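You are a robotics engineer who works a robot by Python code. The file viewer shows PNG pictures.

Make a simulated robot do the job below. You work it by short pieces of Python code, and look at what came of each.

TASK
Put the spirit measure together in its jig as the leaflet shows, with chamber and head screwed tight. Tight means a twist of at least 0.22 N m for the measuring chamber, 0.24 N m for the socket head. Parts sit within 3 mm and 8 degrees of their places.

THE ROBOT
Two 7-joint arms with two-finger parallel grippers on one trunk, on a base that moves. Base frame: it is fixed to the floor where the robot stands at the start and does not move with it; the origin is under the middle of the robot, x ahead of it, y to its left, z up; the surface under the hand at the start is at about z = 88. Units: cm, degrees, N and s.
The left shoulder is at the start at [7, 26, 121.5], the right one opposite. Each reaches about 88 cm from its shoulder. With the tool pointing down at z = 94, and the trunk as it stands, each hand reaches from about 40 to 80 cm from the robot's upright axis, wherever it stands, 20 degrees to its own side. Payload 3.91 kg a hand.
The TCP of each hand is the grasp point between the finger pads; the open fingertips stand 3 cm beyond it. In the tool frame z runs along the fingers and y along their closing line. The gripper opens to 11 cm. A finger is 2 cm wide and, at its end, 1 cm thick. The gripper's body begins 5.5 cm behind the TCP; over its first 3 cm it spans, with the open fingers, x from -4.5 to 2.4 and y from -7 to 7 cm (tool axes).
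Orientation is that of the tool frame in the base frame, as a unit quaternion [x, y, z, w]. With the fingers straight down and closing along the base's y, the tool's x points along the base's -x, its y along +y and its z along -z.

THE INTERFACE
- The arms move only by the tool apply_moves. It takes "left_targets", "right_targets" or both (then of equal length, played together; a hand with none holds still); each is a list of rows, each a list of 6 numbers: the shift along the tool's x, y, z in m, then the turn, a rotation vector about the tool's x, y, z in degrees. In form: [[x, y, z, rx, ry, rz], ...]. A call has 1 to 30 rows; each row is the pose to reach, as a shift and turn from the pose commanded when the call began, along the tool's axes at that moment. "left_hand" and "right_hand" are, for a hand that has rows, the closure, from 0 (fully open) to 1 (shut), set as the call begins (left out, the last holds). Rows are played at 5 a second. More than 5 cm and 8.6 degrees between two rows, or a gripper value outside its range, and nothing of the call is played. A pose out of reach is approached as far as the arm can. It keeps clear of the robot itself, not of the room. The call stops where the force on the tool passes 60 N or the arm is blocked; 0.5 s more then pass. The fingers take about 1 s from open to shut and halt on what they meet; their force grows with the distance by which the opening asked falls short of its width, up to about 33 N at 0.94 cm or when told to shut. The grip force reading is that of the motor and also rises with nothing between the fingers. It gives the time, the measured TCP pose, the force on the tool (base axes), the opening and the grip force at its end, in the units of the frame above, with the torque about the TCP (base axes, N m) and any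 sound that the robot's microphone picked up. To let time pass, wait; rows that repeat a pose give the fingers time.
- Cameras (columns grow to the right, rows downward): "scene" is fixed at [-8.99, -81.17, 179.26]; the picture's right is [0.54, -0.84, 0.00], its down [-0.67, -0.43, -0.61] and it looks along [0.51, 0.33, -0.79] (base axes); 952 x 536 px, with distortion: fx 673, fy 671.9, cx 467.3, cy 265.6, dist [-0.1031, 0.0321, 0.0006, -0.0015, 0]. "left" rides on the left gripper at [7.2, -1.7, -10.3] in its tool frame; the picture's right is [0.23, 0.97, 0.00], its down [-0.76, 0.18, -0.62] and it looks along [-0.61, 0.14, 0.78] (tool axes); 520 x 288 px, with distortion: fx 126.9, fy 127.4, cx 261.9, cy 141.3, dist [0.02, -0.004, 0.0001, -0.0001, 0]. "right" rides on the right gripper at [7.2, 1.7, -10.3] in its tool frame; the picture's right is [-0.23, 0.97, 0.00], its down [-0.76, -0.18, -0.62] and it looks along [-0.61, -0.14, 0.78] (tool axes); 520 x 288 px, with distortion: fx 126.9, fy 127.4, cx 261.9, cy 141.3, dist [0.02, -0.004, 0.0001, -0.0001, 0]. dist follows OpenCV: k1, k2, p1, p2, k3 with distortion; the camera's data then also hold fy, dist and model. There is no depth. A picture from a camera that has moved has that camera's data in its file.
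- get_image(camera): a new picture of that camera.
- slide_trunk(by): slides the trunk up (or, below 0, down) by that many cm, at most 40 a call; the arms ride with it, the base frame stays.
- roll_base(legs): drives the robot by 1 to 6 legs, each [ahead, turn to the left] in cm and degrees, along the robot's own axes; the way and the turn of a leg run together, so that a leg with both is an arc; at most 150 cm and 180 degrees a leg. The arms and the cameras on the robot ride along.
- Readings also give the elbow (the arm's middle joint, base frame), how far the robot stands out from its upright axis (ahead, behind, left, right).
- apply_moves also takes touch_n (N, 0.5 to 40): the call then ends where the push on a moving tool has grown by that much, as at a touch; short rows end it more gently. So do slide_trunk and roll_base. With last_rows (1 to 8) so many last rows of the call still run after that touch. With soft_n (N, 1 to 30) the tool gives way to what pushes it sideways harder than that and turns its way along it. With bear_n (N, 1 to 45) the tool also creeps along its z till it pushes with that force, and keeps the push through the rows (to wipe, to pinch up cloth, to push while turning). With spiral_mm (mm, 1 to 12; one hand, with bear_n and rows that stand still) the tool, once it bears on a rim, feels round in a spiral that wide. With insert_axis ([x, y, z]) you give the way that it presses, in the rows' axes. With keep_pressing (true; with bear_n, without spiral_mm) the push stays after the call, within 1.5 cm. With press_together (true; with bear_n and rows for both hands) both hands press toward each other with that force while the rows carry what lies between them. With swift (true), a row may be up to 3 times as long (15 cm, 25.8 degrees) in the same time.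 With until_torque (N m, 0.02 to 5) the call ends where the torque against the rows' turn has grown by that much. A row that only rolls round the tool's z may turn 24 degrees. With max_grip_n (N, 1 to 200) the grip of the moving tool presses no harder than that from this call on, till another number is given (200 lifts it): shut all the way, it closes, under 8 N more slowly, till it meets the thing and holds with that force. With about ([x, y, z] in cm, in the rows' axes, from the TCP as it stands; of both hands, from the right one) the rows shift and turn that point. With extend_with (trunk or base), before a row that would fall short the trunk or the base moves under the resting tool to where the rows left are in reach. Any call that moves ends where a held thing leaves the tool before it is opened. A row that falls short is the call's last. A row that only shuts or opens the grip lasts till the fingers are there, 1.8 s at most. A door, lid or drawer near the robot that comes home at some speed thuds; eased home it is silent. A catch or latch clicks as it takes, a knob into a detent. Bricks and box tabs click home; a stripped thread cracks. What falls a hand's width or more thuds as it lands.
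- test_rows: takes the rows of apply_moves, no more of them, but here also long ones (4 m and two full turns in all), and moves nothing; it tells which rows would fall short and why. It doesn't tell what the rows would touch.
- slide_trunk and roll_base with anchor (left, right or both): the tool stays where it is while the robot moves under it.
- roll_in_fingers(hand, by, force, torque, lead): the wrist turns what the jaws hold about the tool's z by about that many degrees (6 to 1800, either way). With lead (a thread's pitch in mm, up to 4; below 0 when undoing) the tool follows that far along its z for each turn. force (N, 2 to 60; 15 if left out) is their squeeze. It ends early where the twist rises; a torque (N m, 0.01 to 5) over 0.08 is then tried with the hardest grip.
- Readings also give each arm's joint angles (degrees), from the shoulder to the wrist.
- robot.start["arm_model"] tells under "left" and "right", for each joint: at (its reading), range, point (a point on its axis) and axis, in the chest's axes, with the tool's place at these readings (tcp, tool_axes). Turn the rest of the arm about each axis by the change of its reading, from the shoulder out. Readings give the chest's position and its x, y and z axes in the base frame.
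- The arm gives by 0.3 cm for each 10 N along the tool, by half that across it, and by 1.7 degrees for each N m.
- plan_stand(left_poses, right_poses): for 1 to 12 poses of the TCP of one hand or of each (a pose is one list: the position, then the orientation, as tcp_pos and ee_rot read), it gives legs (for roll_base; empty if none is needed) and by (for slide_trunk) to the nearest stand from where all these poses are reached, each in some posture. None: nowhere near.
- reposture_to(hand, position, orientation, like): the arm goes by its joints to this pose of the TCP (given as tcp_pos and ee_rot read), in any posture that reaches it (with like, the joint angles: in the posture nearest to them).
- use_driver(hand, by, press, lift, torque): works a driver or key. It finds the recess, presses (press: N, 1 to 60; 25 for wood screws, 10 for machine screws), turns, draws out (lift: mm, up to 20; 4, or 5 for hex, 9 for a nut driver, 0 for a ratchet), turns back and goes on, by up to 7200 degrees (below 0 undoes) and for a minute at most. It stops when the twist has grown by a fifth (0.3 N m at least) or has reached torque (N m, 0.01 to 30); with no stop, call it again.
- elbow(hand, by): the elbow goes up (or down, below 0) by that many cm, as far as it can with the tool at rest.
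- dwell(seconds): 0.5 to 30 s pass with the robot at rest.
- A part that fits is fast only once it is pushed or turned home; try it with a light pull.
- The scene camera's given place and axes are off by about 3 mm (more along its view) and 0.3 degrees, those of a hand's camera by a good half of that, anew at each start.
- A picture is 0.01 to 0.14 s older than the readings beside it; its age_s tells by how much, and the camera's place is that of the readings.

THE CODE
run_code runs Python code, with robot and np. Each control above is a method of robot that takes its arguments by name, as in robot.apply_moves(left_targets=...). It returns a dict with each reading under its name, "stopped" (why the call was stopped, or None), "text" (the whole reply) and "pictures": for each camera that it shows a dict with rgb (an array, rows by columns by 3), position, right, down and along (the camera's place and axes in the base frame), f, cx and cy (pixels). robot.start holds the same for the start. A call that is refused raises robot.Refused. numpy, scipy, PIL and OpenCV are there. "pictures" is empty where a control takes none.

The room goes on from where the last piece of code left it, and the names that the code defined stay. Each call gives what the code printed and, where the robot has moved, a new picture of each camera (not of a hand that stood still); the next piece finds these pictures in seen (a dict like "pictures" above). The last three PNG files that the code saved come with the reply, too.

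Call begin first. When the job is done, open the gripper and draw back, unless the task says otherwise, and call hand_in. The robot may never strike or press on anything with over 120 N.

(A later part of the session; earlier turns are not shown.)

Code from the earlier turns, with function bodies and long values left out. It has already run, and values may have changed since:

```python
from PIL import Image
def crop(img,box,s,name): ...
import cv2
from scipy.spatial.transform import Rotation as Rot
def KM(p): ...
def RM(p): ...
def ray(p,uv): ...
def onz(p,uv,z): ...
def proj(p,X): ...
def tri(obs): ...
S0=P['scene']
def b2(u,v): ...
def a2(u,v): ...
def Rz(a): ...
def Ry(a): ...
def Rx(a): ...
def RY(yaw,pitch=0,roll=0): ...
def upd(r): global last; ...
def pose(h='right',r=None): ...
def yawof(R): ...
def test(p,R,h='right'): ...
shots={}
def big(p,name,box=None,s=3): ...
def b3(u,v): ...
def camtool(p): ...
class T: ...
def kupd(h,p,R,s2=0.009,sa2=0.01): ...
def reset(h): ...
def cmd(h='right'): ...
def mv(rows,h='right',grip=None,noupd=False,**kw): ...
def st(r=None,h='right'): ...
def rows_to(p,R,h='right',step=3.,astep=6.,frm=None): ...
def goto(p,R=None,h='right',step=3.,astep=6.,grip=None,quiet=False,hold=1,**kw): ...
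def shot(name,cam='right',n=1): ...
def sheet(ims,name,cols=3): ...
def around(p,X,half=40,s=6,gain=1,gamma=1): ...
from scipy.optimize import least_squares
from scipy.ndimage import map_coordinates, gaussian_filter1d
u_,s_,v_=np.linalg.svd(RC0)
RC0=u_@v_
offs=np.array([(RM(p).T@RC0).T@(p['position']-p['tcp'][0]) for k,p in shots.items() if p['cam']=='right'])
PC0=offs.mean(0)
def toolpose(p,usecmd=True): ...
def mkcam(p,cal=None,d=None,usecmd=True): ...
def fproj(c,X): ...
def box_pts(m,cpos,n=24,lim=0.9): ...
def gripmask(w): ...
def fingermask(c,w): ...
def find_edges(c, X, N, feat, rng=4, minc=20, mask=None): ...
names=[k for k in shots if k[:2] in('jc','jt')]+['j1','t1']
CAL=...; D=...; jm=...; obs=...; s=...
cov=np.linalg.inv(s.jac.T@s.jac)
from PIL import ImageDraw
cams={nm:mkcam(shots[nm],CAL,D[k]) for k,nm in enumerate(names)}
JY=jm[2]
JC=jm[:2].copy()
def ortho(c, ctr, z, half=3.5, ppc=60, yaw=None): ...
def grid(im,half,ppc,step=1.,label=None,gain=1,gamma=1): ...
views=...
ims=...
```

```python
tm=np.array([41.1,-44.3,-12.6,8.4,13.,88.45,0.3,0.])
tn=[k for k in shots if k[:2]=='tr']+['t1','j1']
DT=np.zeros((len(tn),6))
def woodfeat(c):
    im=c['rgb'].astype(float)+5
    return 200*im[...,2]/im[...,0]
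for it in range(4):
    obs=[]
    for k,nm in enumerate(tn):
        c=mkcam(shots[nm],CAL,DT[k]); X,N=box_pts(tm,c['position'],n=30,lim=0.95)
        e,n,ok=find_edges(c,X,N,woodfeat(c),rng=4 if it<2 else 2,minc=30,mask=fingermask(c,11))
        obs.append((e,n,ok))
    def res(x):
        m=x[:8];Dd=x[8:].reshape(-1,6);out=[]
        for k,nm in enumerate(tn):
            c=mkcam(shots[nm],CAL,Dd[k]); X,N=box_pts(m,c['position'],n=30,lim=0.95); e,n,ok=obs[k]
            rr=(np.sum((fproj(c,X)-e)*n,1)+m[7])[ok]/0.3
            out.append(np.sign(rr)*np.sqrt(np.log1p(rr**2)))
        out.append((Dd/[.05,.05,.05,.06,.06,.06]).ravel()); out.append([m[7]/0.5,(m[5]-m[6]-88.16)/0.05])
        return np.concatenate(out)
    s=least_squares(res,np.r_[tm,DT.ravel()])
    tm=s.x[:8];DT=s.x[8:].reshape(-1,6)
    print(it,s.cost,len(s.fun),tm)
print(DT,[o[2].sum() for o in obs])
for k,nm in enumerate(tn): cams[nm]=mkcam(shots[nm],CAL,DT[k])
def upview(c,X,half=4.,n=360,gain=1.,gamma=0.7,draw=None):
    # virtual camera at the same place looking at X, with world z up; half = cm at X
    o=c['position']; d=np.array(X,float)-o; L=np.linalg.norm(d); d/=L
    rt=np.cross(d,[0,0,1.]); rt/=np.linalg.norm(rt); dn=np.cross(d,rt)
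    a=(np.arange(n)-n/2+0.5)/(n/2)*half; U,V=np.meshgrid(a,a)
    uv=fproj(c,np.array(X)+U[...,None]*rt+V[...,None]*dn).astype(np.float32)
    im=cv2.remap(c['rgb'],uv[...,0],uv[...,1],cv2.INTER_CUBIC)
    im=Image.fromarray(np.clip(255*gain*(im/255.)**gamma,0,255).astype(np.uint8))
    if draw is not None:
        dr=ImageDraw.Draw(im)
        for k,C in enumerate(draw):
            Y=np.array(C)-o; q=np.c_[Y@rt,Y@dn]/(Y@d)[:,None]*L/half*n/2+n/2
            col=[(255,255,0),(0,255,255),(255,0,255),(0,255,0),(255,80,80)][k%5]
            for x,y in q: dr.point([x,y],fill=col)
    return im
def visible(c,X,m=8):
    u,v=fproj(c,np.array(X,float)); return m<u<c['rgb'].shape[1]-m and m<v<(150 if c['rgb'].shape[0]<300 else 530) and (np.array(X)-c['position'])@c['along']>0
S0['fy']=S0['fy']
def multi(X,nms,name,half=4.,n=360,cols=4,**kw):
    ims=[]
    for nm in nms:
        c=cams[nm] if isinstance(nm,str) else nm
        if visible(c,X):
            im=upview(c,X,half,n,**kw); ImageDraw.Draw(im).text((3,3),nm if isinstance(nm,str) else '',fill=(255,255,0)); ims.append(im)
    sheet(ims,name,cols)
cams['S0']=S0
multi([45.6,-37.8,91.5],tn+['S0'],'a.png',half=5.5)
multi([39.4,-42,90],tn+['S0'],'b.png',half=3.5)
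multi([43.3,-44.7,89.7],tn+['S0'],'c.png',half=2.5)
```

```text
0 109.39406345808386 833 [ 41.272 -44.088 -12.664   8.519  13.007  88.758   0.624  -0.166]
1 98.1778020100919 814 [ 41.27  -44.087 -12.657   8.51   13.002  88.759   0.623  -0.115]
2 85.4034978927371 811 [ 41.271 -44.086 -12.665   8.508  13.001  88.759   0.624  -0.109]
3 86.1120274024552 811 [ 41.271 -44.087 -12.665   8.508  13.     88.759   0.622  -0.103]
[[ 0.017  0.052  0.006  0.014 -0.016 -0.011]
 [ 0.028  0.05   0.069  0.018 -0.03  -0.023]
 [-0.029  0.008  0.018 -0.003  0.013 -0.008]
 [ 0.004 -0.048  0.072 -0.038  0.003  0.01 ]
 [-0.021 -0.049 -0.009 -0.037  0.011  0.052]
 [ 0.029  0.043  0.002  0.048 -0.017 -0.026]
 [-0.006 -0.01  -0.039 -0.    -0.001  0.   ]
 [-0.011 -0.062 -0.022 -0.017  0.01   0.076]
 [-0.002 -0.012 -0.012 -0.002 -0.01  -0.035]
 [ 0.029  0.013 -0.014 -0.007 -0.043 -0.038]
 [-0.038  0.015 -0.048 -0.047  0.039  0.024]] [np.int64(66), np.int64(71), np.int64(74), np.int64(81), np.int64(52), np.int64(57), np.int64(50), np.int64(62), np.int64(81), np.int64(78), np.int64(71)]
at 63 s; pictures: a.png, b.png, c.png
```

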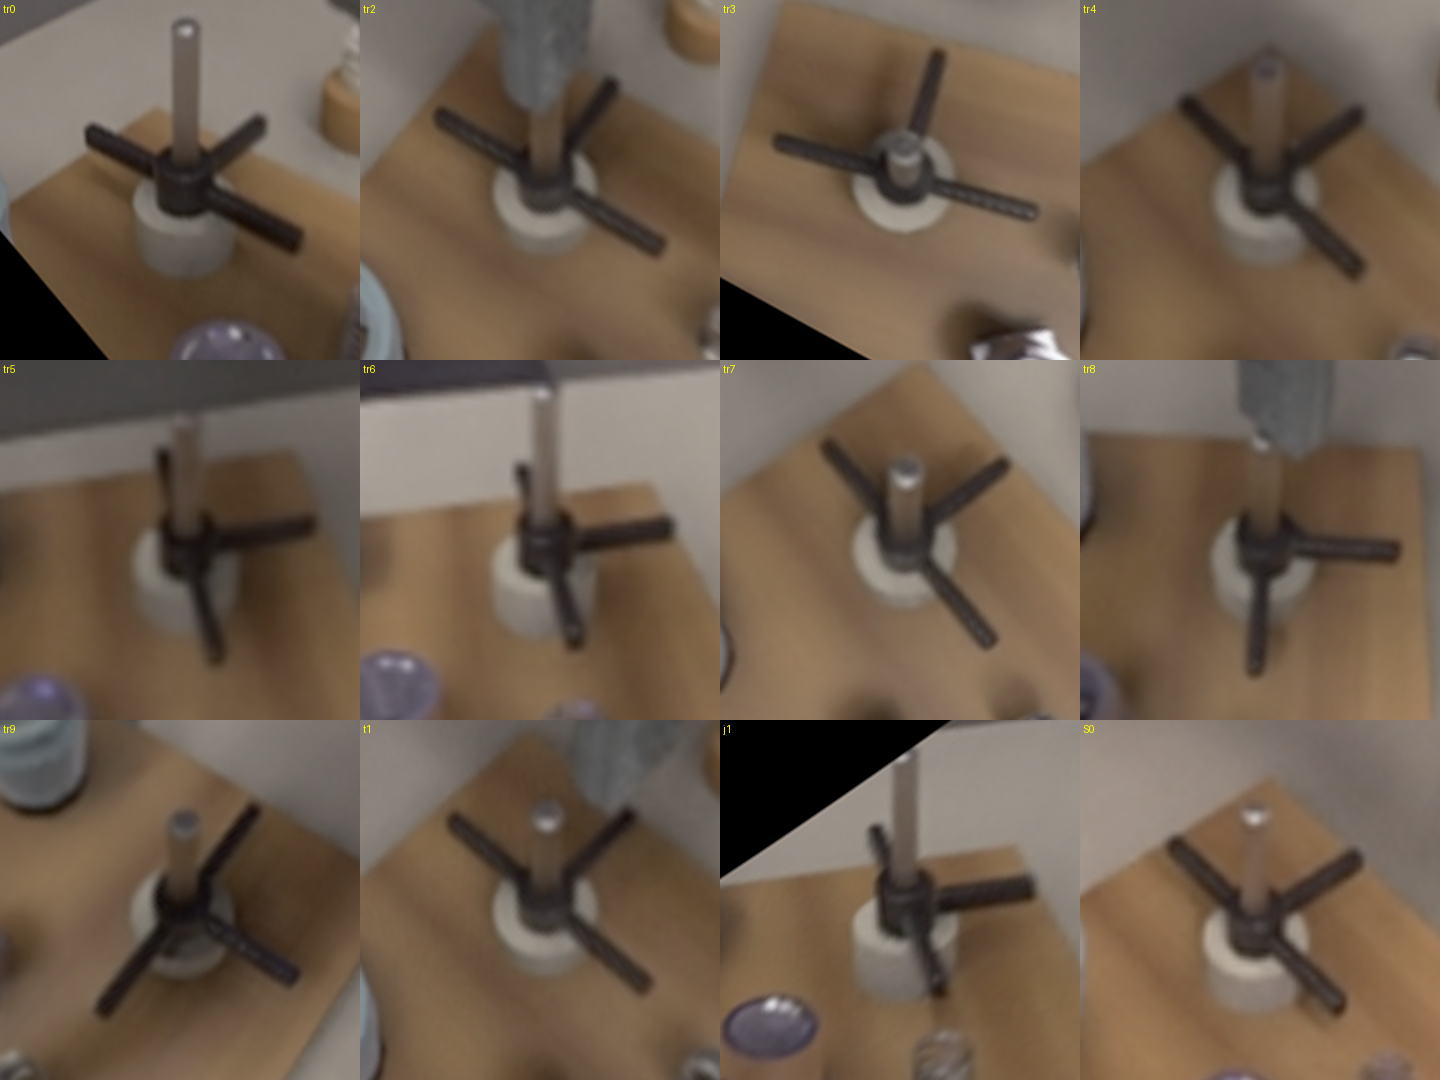

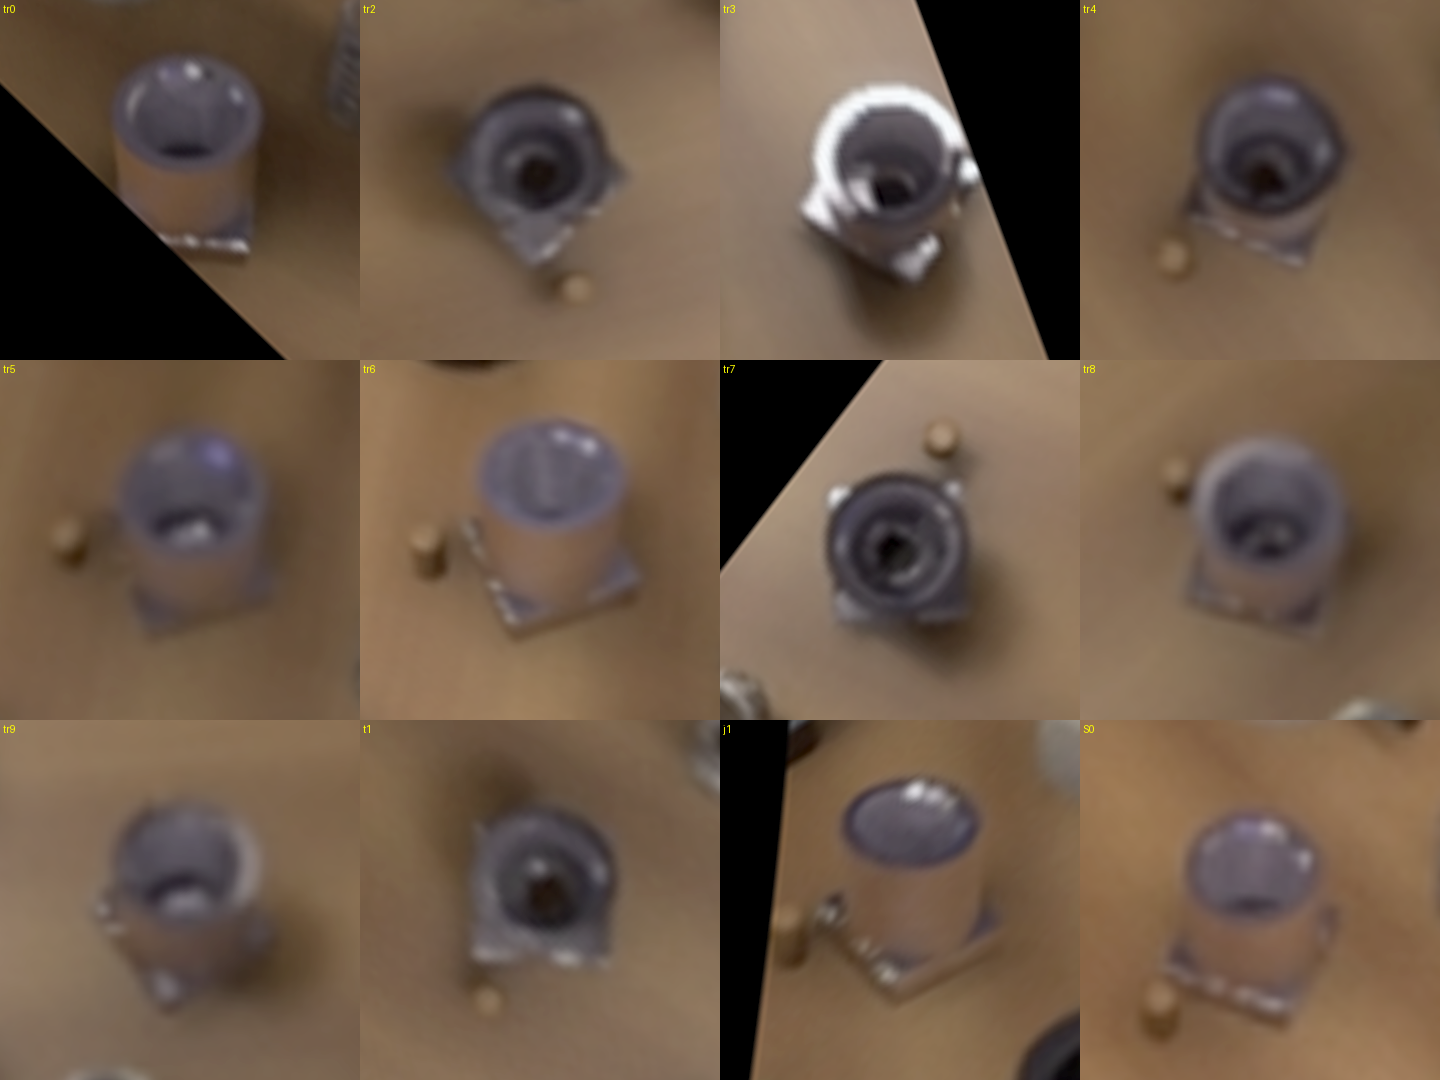

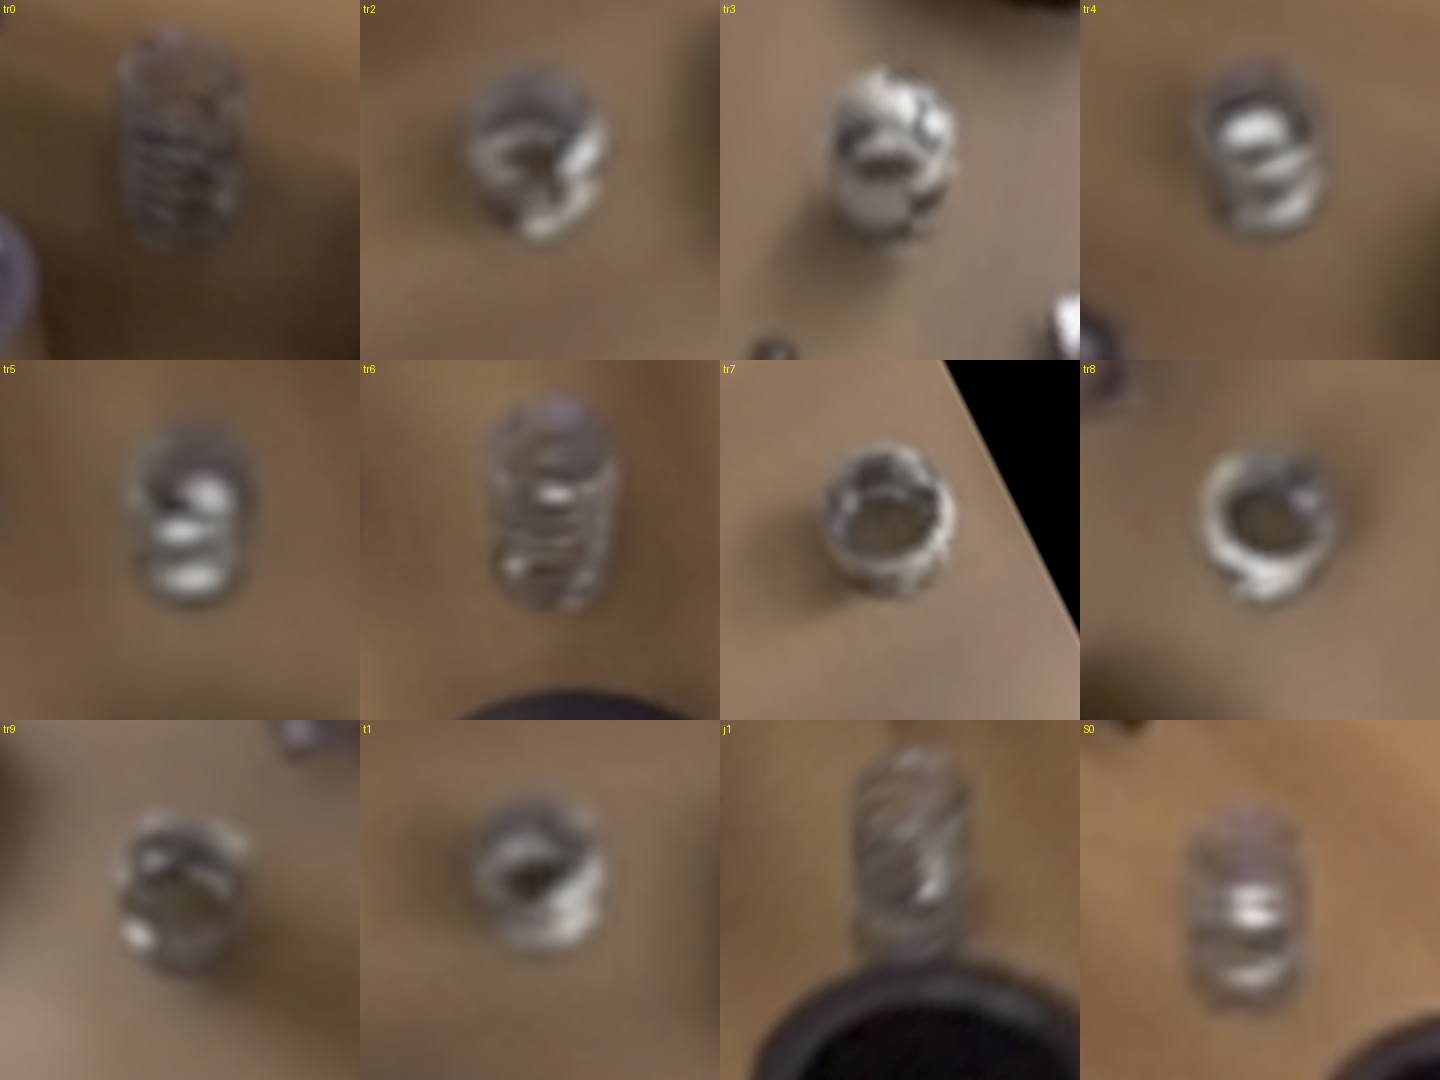

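```python
multi([38.3,-34.3,91.5],tn+['S0'],'a.png',half=4.5)
multi([40.8,-50.1,90.3],tn+['S0'],'b.png',half=4.5,gamma=0.5)
ims=[]
for X,h_,ns in [([54.7,-41.3,90.2],3,['tr3','tr6','tr7','tr8','j1','S0']),([45.6,-54.6,89.4],2,['tr0','tr3','tr4','tr5','tr9','j1']),([34.3,-46.7,89],3,['tr2','tr4','tr5','tr8','tr9','S0'])]:
    ims+=[upview(cams[n_],X,h_,260) for n_ in ns]
sheet(ims,'c.png',6)
```

```text
at 63 s; pictures: a.png, b.png, c.png
```

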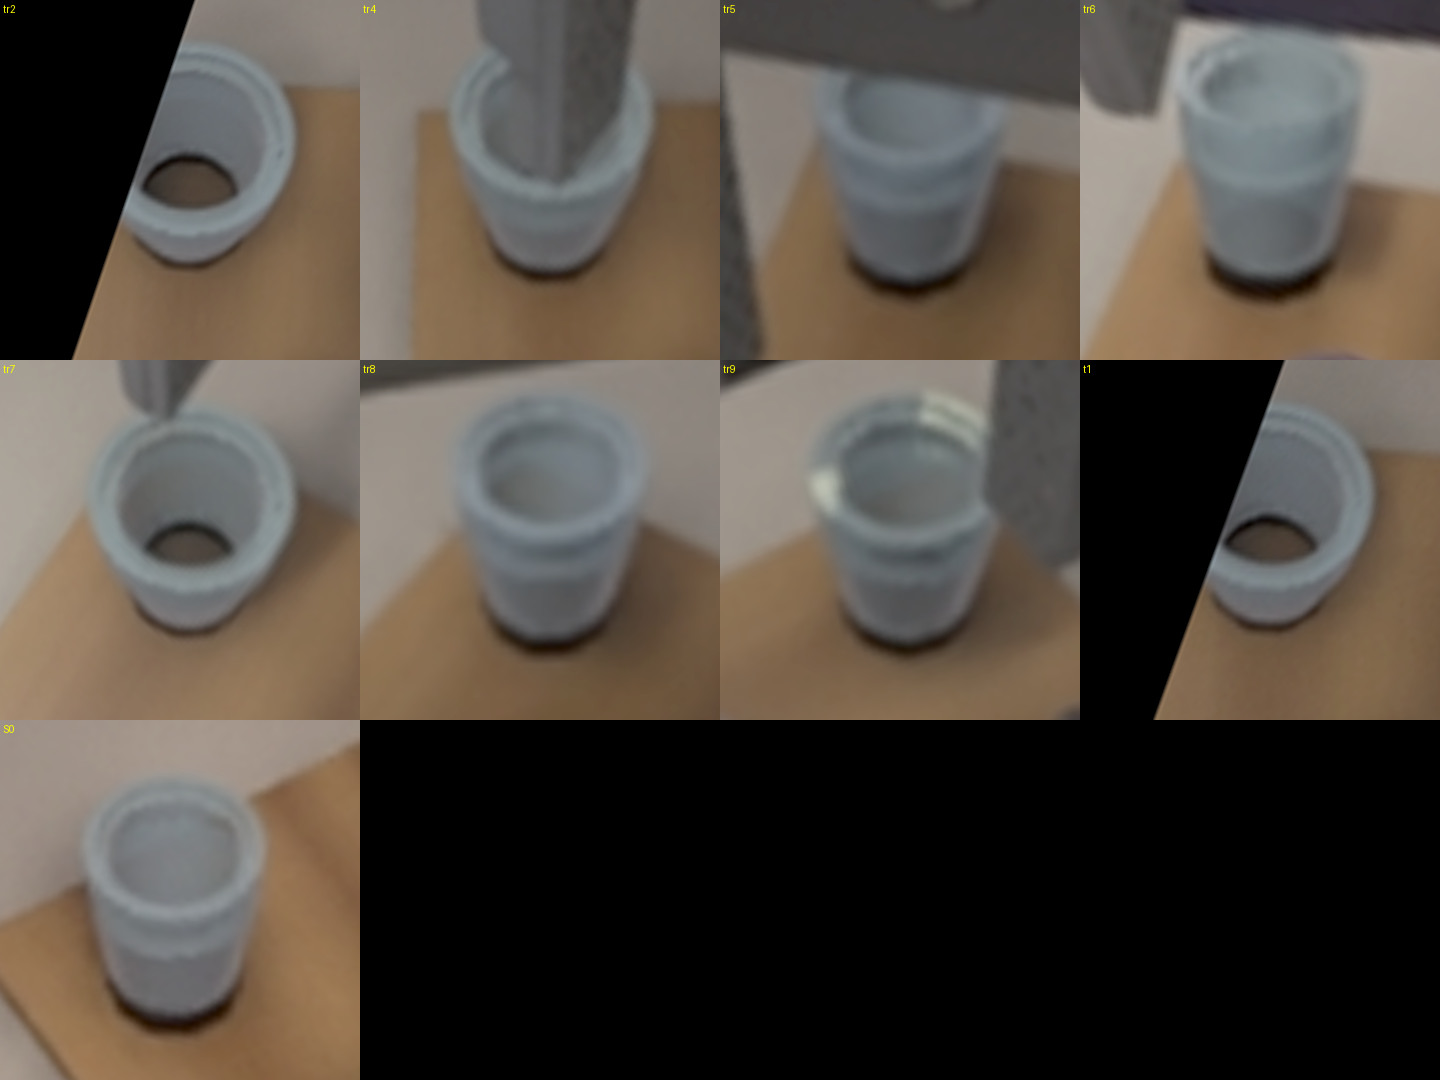

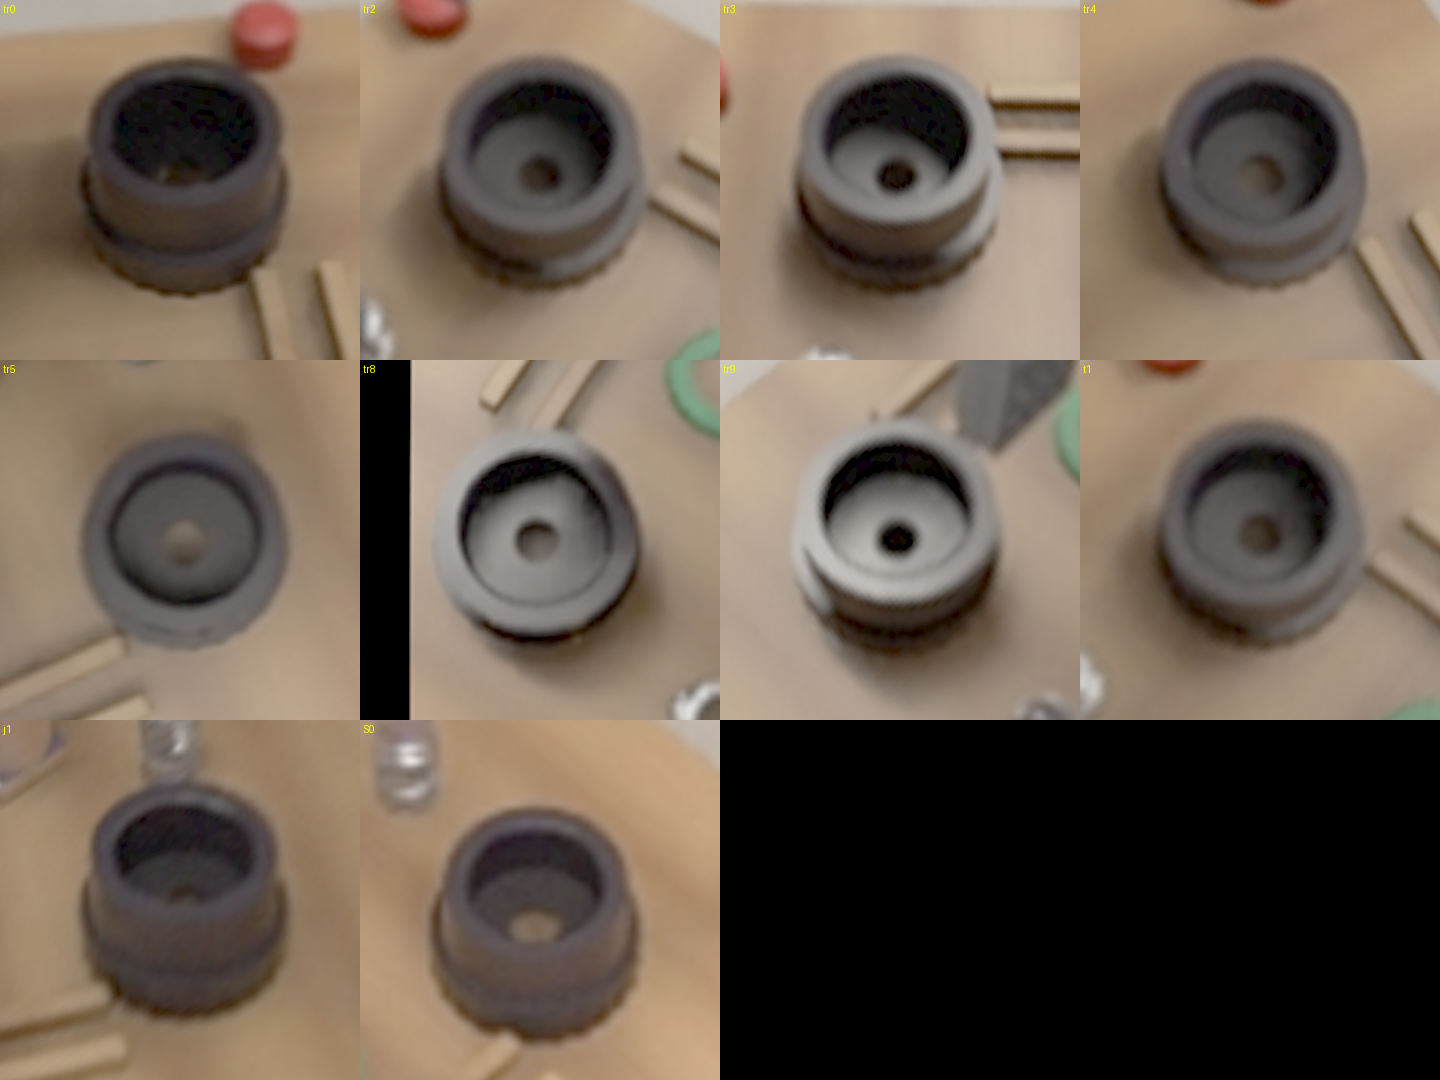

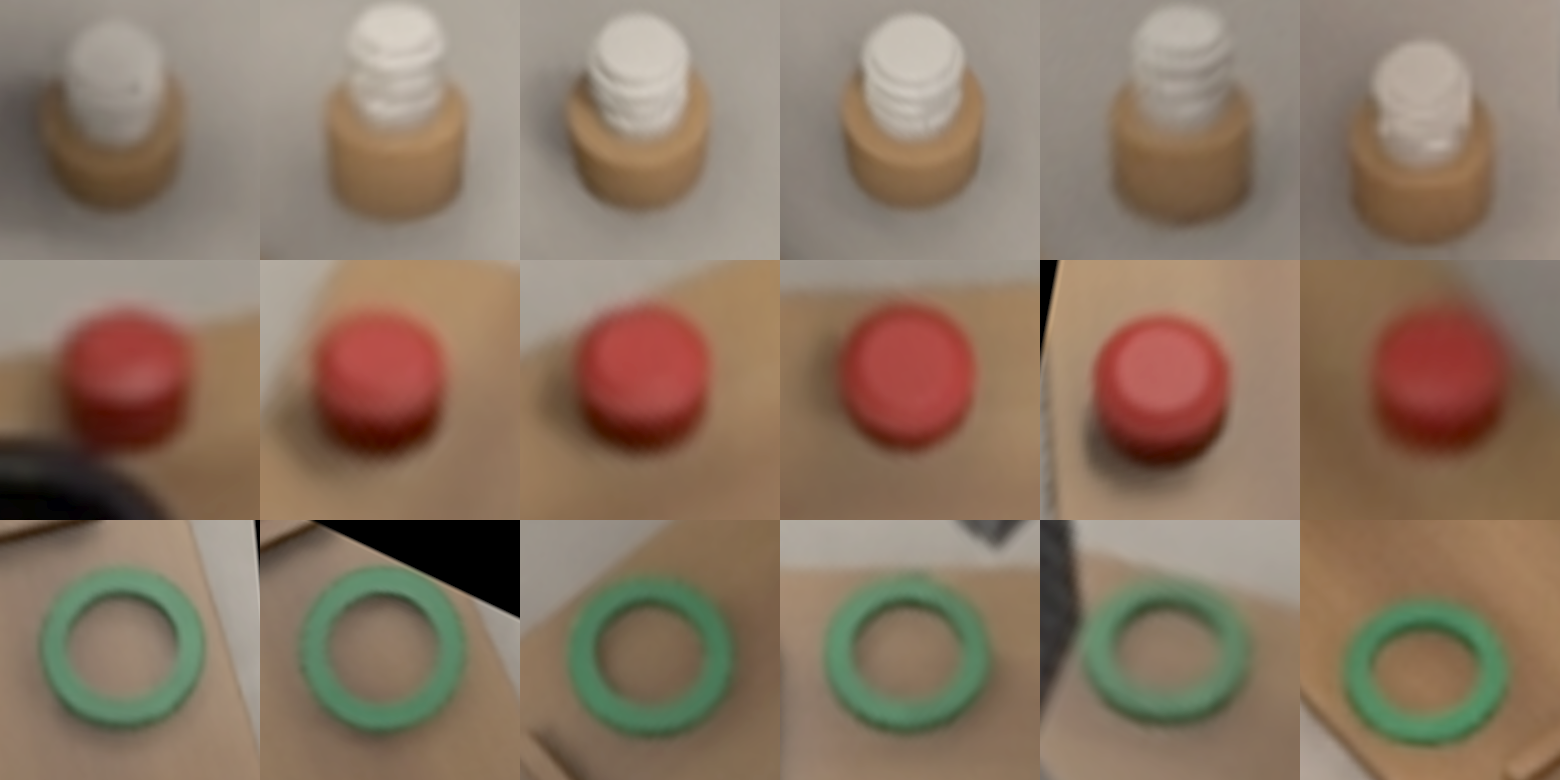

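```python
SD=np.zeros(6)
def mkscene(p,d=None):
    d=SD if d is None else d
    M=RM(p)@Rot.from_rotvec(d[3:],degrees=True).as_matrix().T
    q=dict(p); q.update(position=np.array(p['position'])+d[:3],right=M[0],down=M[1],along=M[2]); return q
for it in range(3):
    c=mkscene(S0); obs=[]
    for m,feat in [(jm,S0['rgb'][...,0].astype(float)),(tm,woodfeat(S0))]:
        X,N=box_pts(m,c['position'],n=40,lim=0.93); obs.append((X,)+find_edges(c,X,N,feat,rng=3,minc=25))
    def res(d):
        c=mkscene(S0,d); out=[]
        for X,e,n,ok in obs:
            rr=(np.sum((fproj(c,X)-e)*n,1)-0.08)[ok]/0.3; out.append(np.sign(rr)*np.sqrt(np.log1p(rr**2)))
        out.append(d/[.3,.3,.3,.3,.3,.3]); return np.concatenate(out)
    s=least_squares(res,SD); SD=s.x; print(s.cost,len(s.fun),SD)
cams['S0']=mkscene(S0)
def sweep(ctr,zs,nms,half,n=300,gain=1.,gamma=0.7,step=0.5):
    ppc=n/2/half
    return [grid(np.mean([ortho(cams[k] if isinstance(k,str) else k,np.array(ctr),z,half,ppc) for k in nms],0),half,ppc,step=step,label=f'{z}',gain=gain,gamma=gamma) for z in zs]
ims=sweep([45.6,-37.8],[90.3,91.2,91.5,91.8,92.1],['tr0','tr3','tr4','tr6','tr7','tr9','t1'],5,step=1)
ims+=sweep([45.6,-37.8],[95.8,96.1,96.4,96.7,97.0],['tr0','tr3','tr4','tr6','tr7','tr9','t1'],1.5)
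ims+=sweep([39.4,-42],[89.1,89.3,91.2,91.5,91.8],['tr0','tr2','tr4','tr5','tr6','tr7','tr8','t1'],2.5)
ims+=sweep([43.3,-44.7],[88.8,90.6,90.9,91.2,91.5],['tr0','tr2','tr4','tr5','tr6','tr7','tr8','tr9','t1'],1.5)
ims+=sweep([45.6,-54.6],[88.8,89.6,89.9,90.2,90.5],['tr0','tr3','tr4','tr5','tr9','t1','j1'],1.5)
sheet(ims,'a.png',5)
ims=sweep([38.3,-34.3],[88.8,94.2,94.5,94.8,95.1],['tr2','tr6','tr7','tr8','t1','S0'],3)
ims+=sweep([40.8,-50.1],[88.8,90.2,91.8,92.1,92.4],['tr0','tr2','tr3','tr4','tr5','tr8','tr9','t1','j1'],3,gamma=0.5)
ims+=sweep([34.3,-46.7],[88.8,89.0,89.2,89.4,89.6],['tr2','tr4','tr5','tr8','tr9','t1'],2.5)
ims+=sweep([54.7,-41.3],[88.2,90.1,90.4,92.1,92.4],['tr3','tr6','tr7','tr8','j1','t1','tr2','tr4'],2.5)
sheet(ims,'b.png',5)
```

```text
7.31078736693581 152 [ 0.001 -0.007  0.292  0.134 -0.225 -0.265]
21.79075022774216 313 [ 0.362 -0.117  0.533  0.1   -0.012 -0.066]
21.561716924513618 314 [ 0.389 -0.074  0.556  0.077  0.007 -0.075]
at 63 s; pictures: a.png, b.png
```

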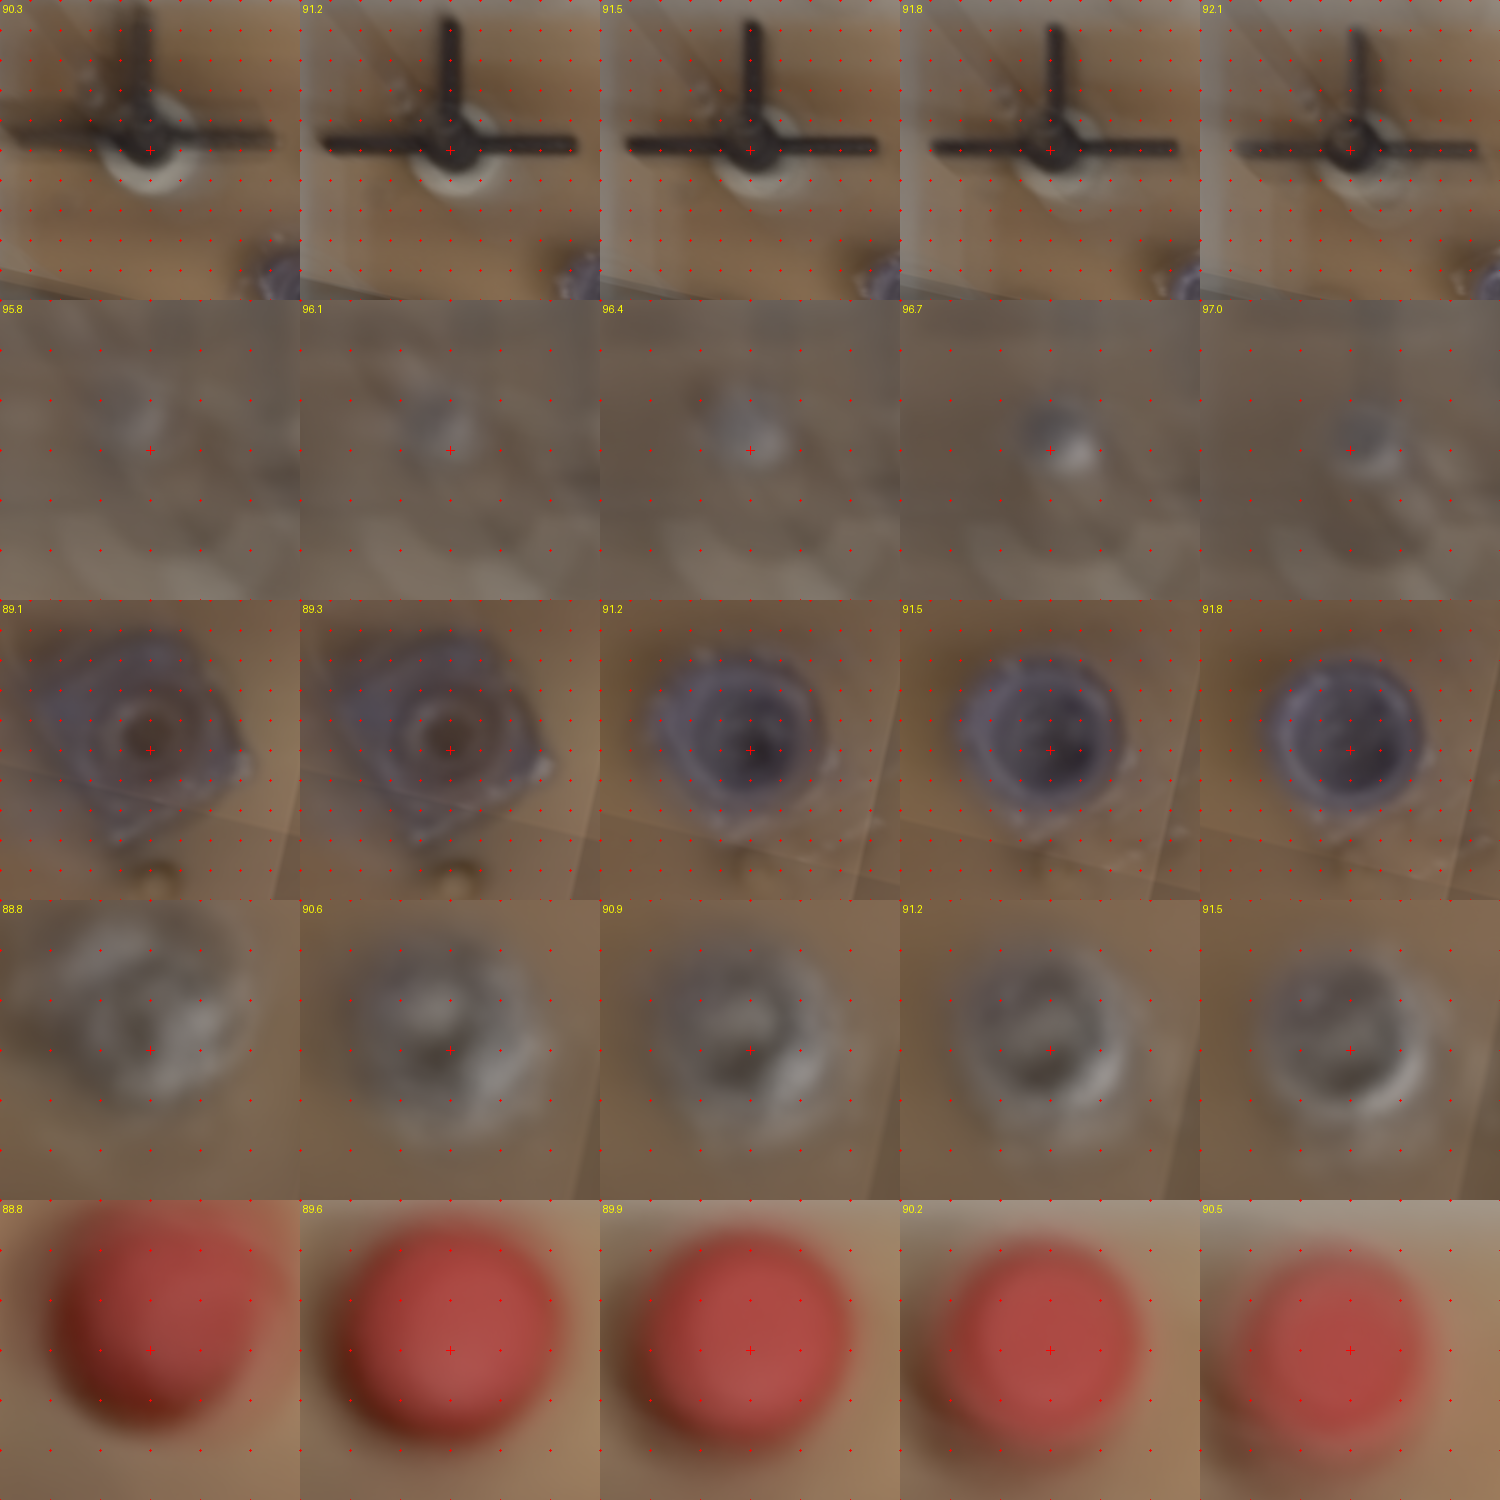

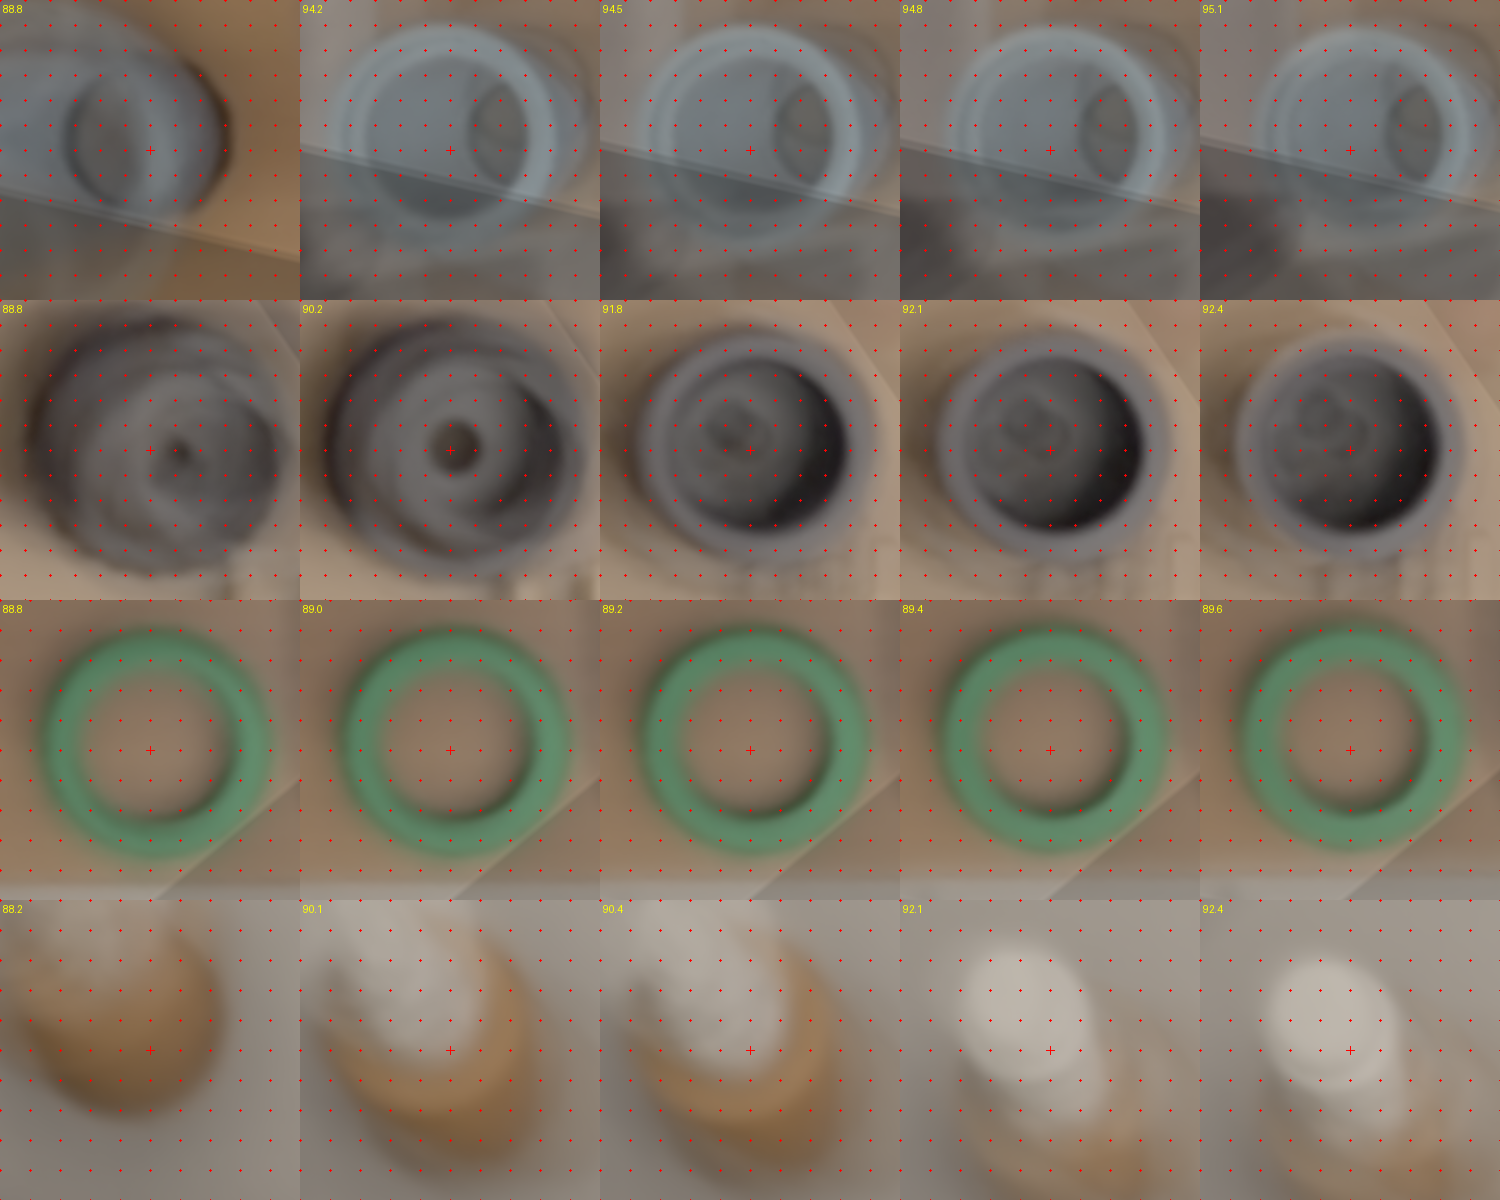

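```python
def tw(c,off): return np.array(c,float)[:2]+(Rz(JY)@np.r_[off,0])[:2]
parts=dict(spider=tw([45.6,-37.8],(0.13,-0.07)),body=tw([39.4,-42],(0.25,0.02)),spring=tw([43.3,-44.7],(0.17,0.05)),cap=tw([45.6,-54.6],(0.15,0.03)),chamber=tw([38.3,-34.3],(0.3,0.1)),head=tw([40.8,-50.1],(0.08,-0.1)),ring=tw([34.3,-46.7],(0.16,-0.06)),cork=tw([54.7,-41.3],(0.45,0.3)))
print(parts)
r=goto([40,-50,106],RY(80),astep=8,quiet=True)
r=goto([33,-72,106],RY(0),astep=8,quiet=True)
r=goto([33,-85,102],RY(-12.6),astep=8)
ims=[];ims2=[]
def grip(g,n=2,**kw):
    return mv([[0]*6]*n,grip=g,**kw)
for g in [0.5,0.8,1.0]:
    r=grip(g,3); print(g,r['right_grip_width'],r['right_grip_force'])
    p=shot(f'f{g}',n=3); ims.append(Image.fromarray(p['rgb'][70:180,190:340]).resize((600,440),Image.LANCZOS))
    s_=mkscene(shot('sc','scene',n=3)); ims2.append(around(s_,cmd()[0],50,6))
sheet(ims+ims2,'a.png',3)
```

```text
{'spider': array([ 45.712, -37.897]), 'body': array([ 39.648, -42.035]), 'spring': array([ 43.477, -44.688]), 'cap': array([ 45.753, -54.603]), 'chamber': array([ 38.615, -34.268]), 'head': array([ 40.856, -50.215]), 'ring': array([ 34.443, -46.793]), 'cork': array([ 55.205, -41.105])}
t=70.5 p=[ 32.89 -84.97 102.09] cmd=[ 32.96 -84.99 102.03] yaw=-12.4 z=[ 0.006 -0.005 -1.   ] F=[-0.3, -0.3, -0.7] mF=None M=[0.0, -0.01, 0.0] w=10.98 gf=0.0 j7=83.7 stop=None
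0.5 5.49 0.0
0.8 2.2 0.1
1.0 0.0 25.6
at 74 s; pictures: scene, right, a.png
```

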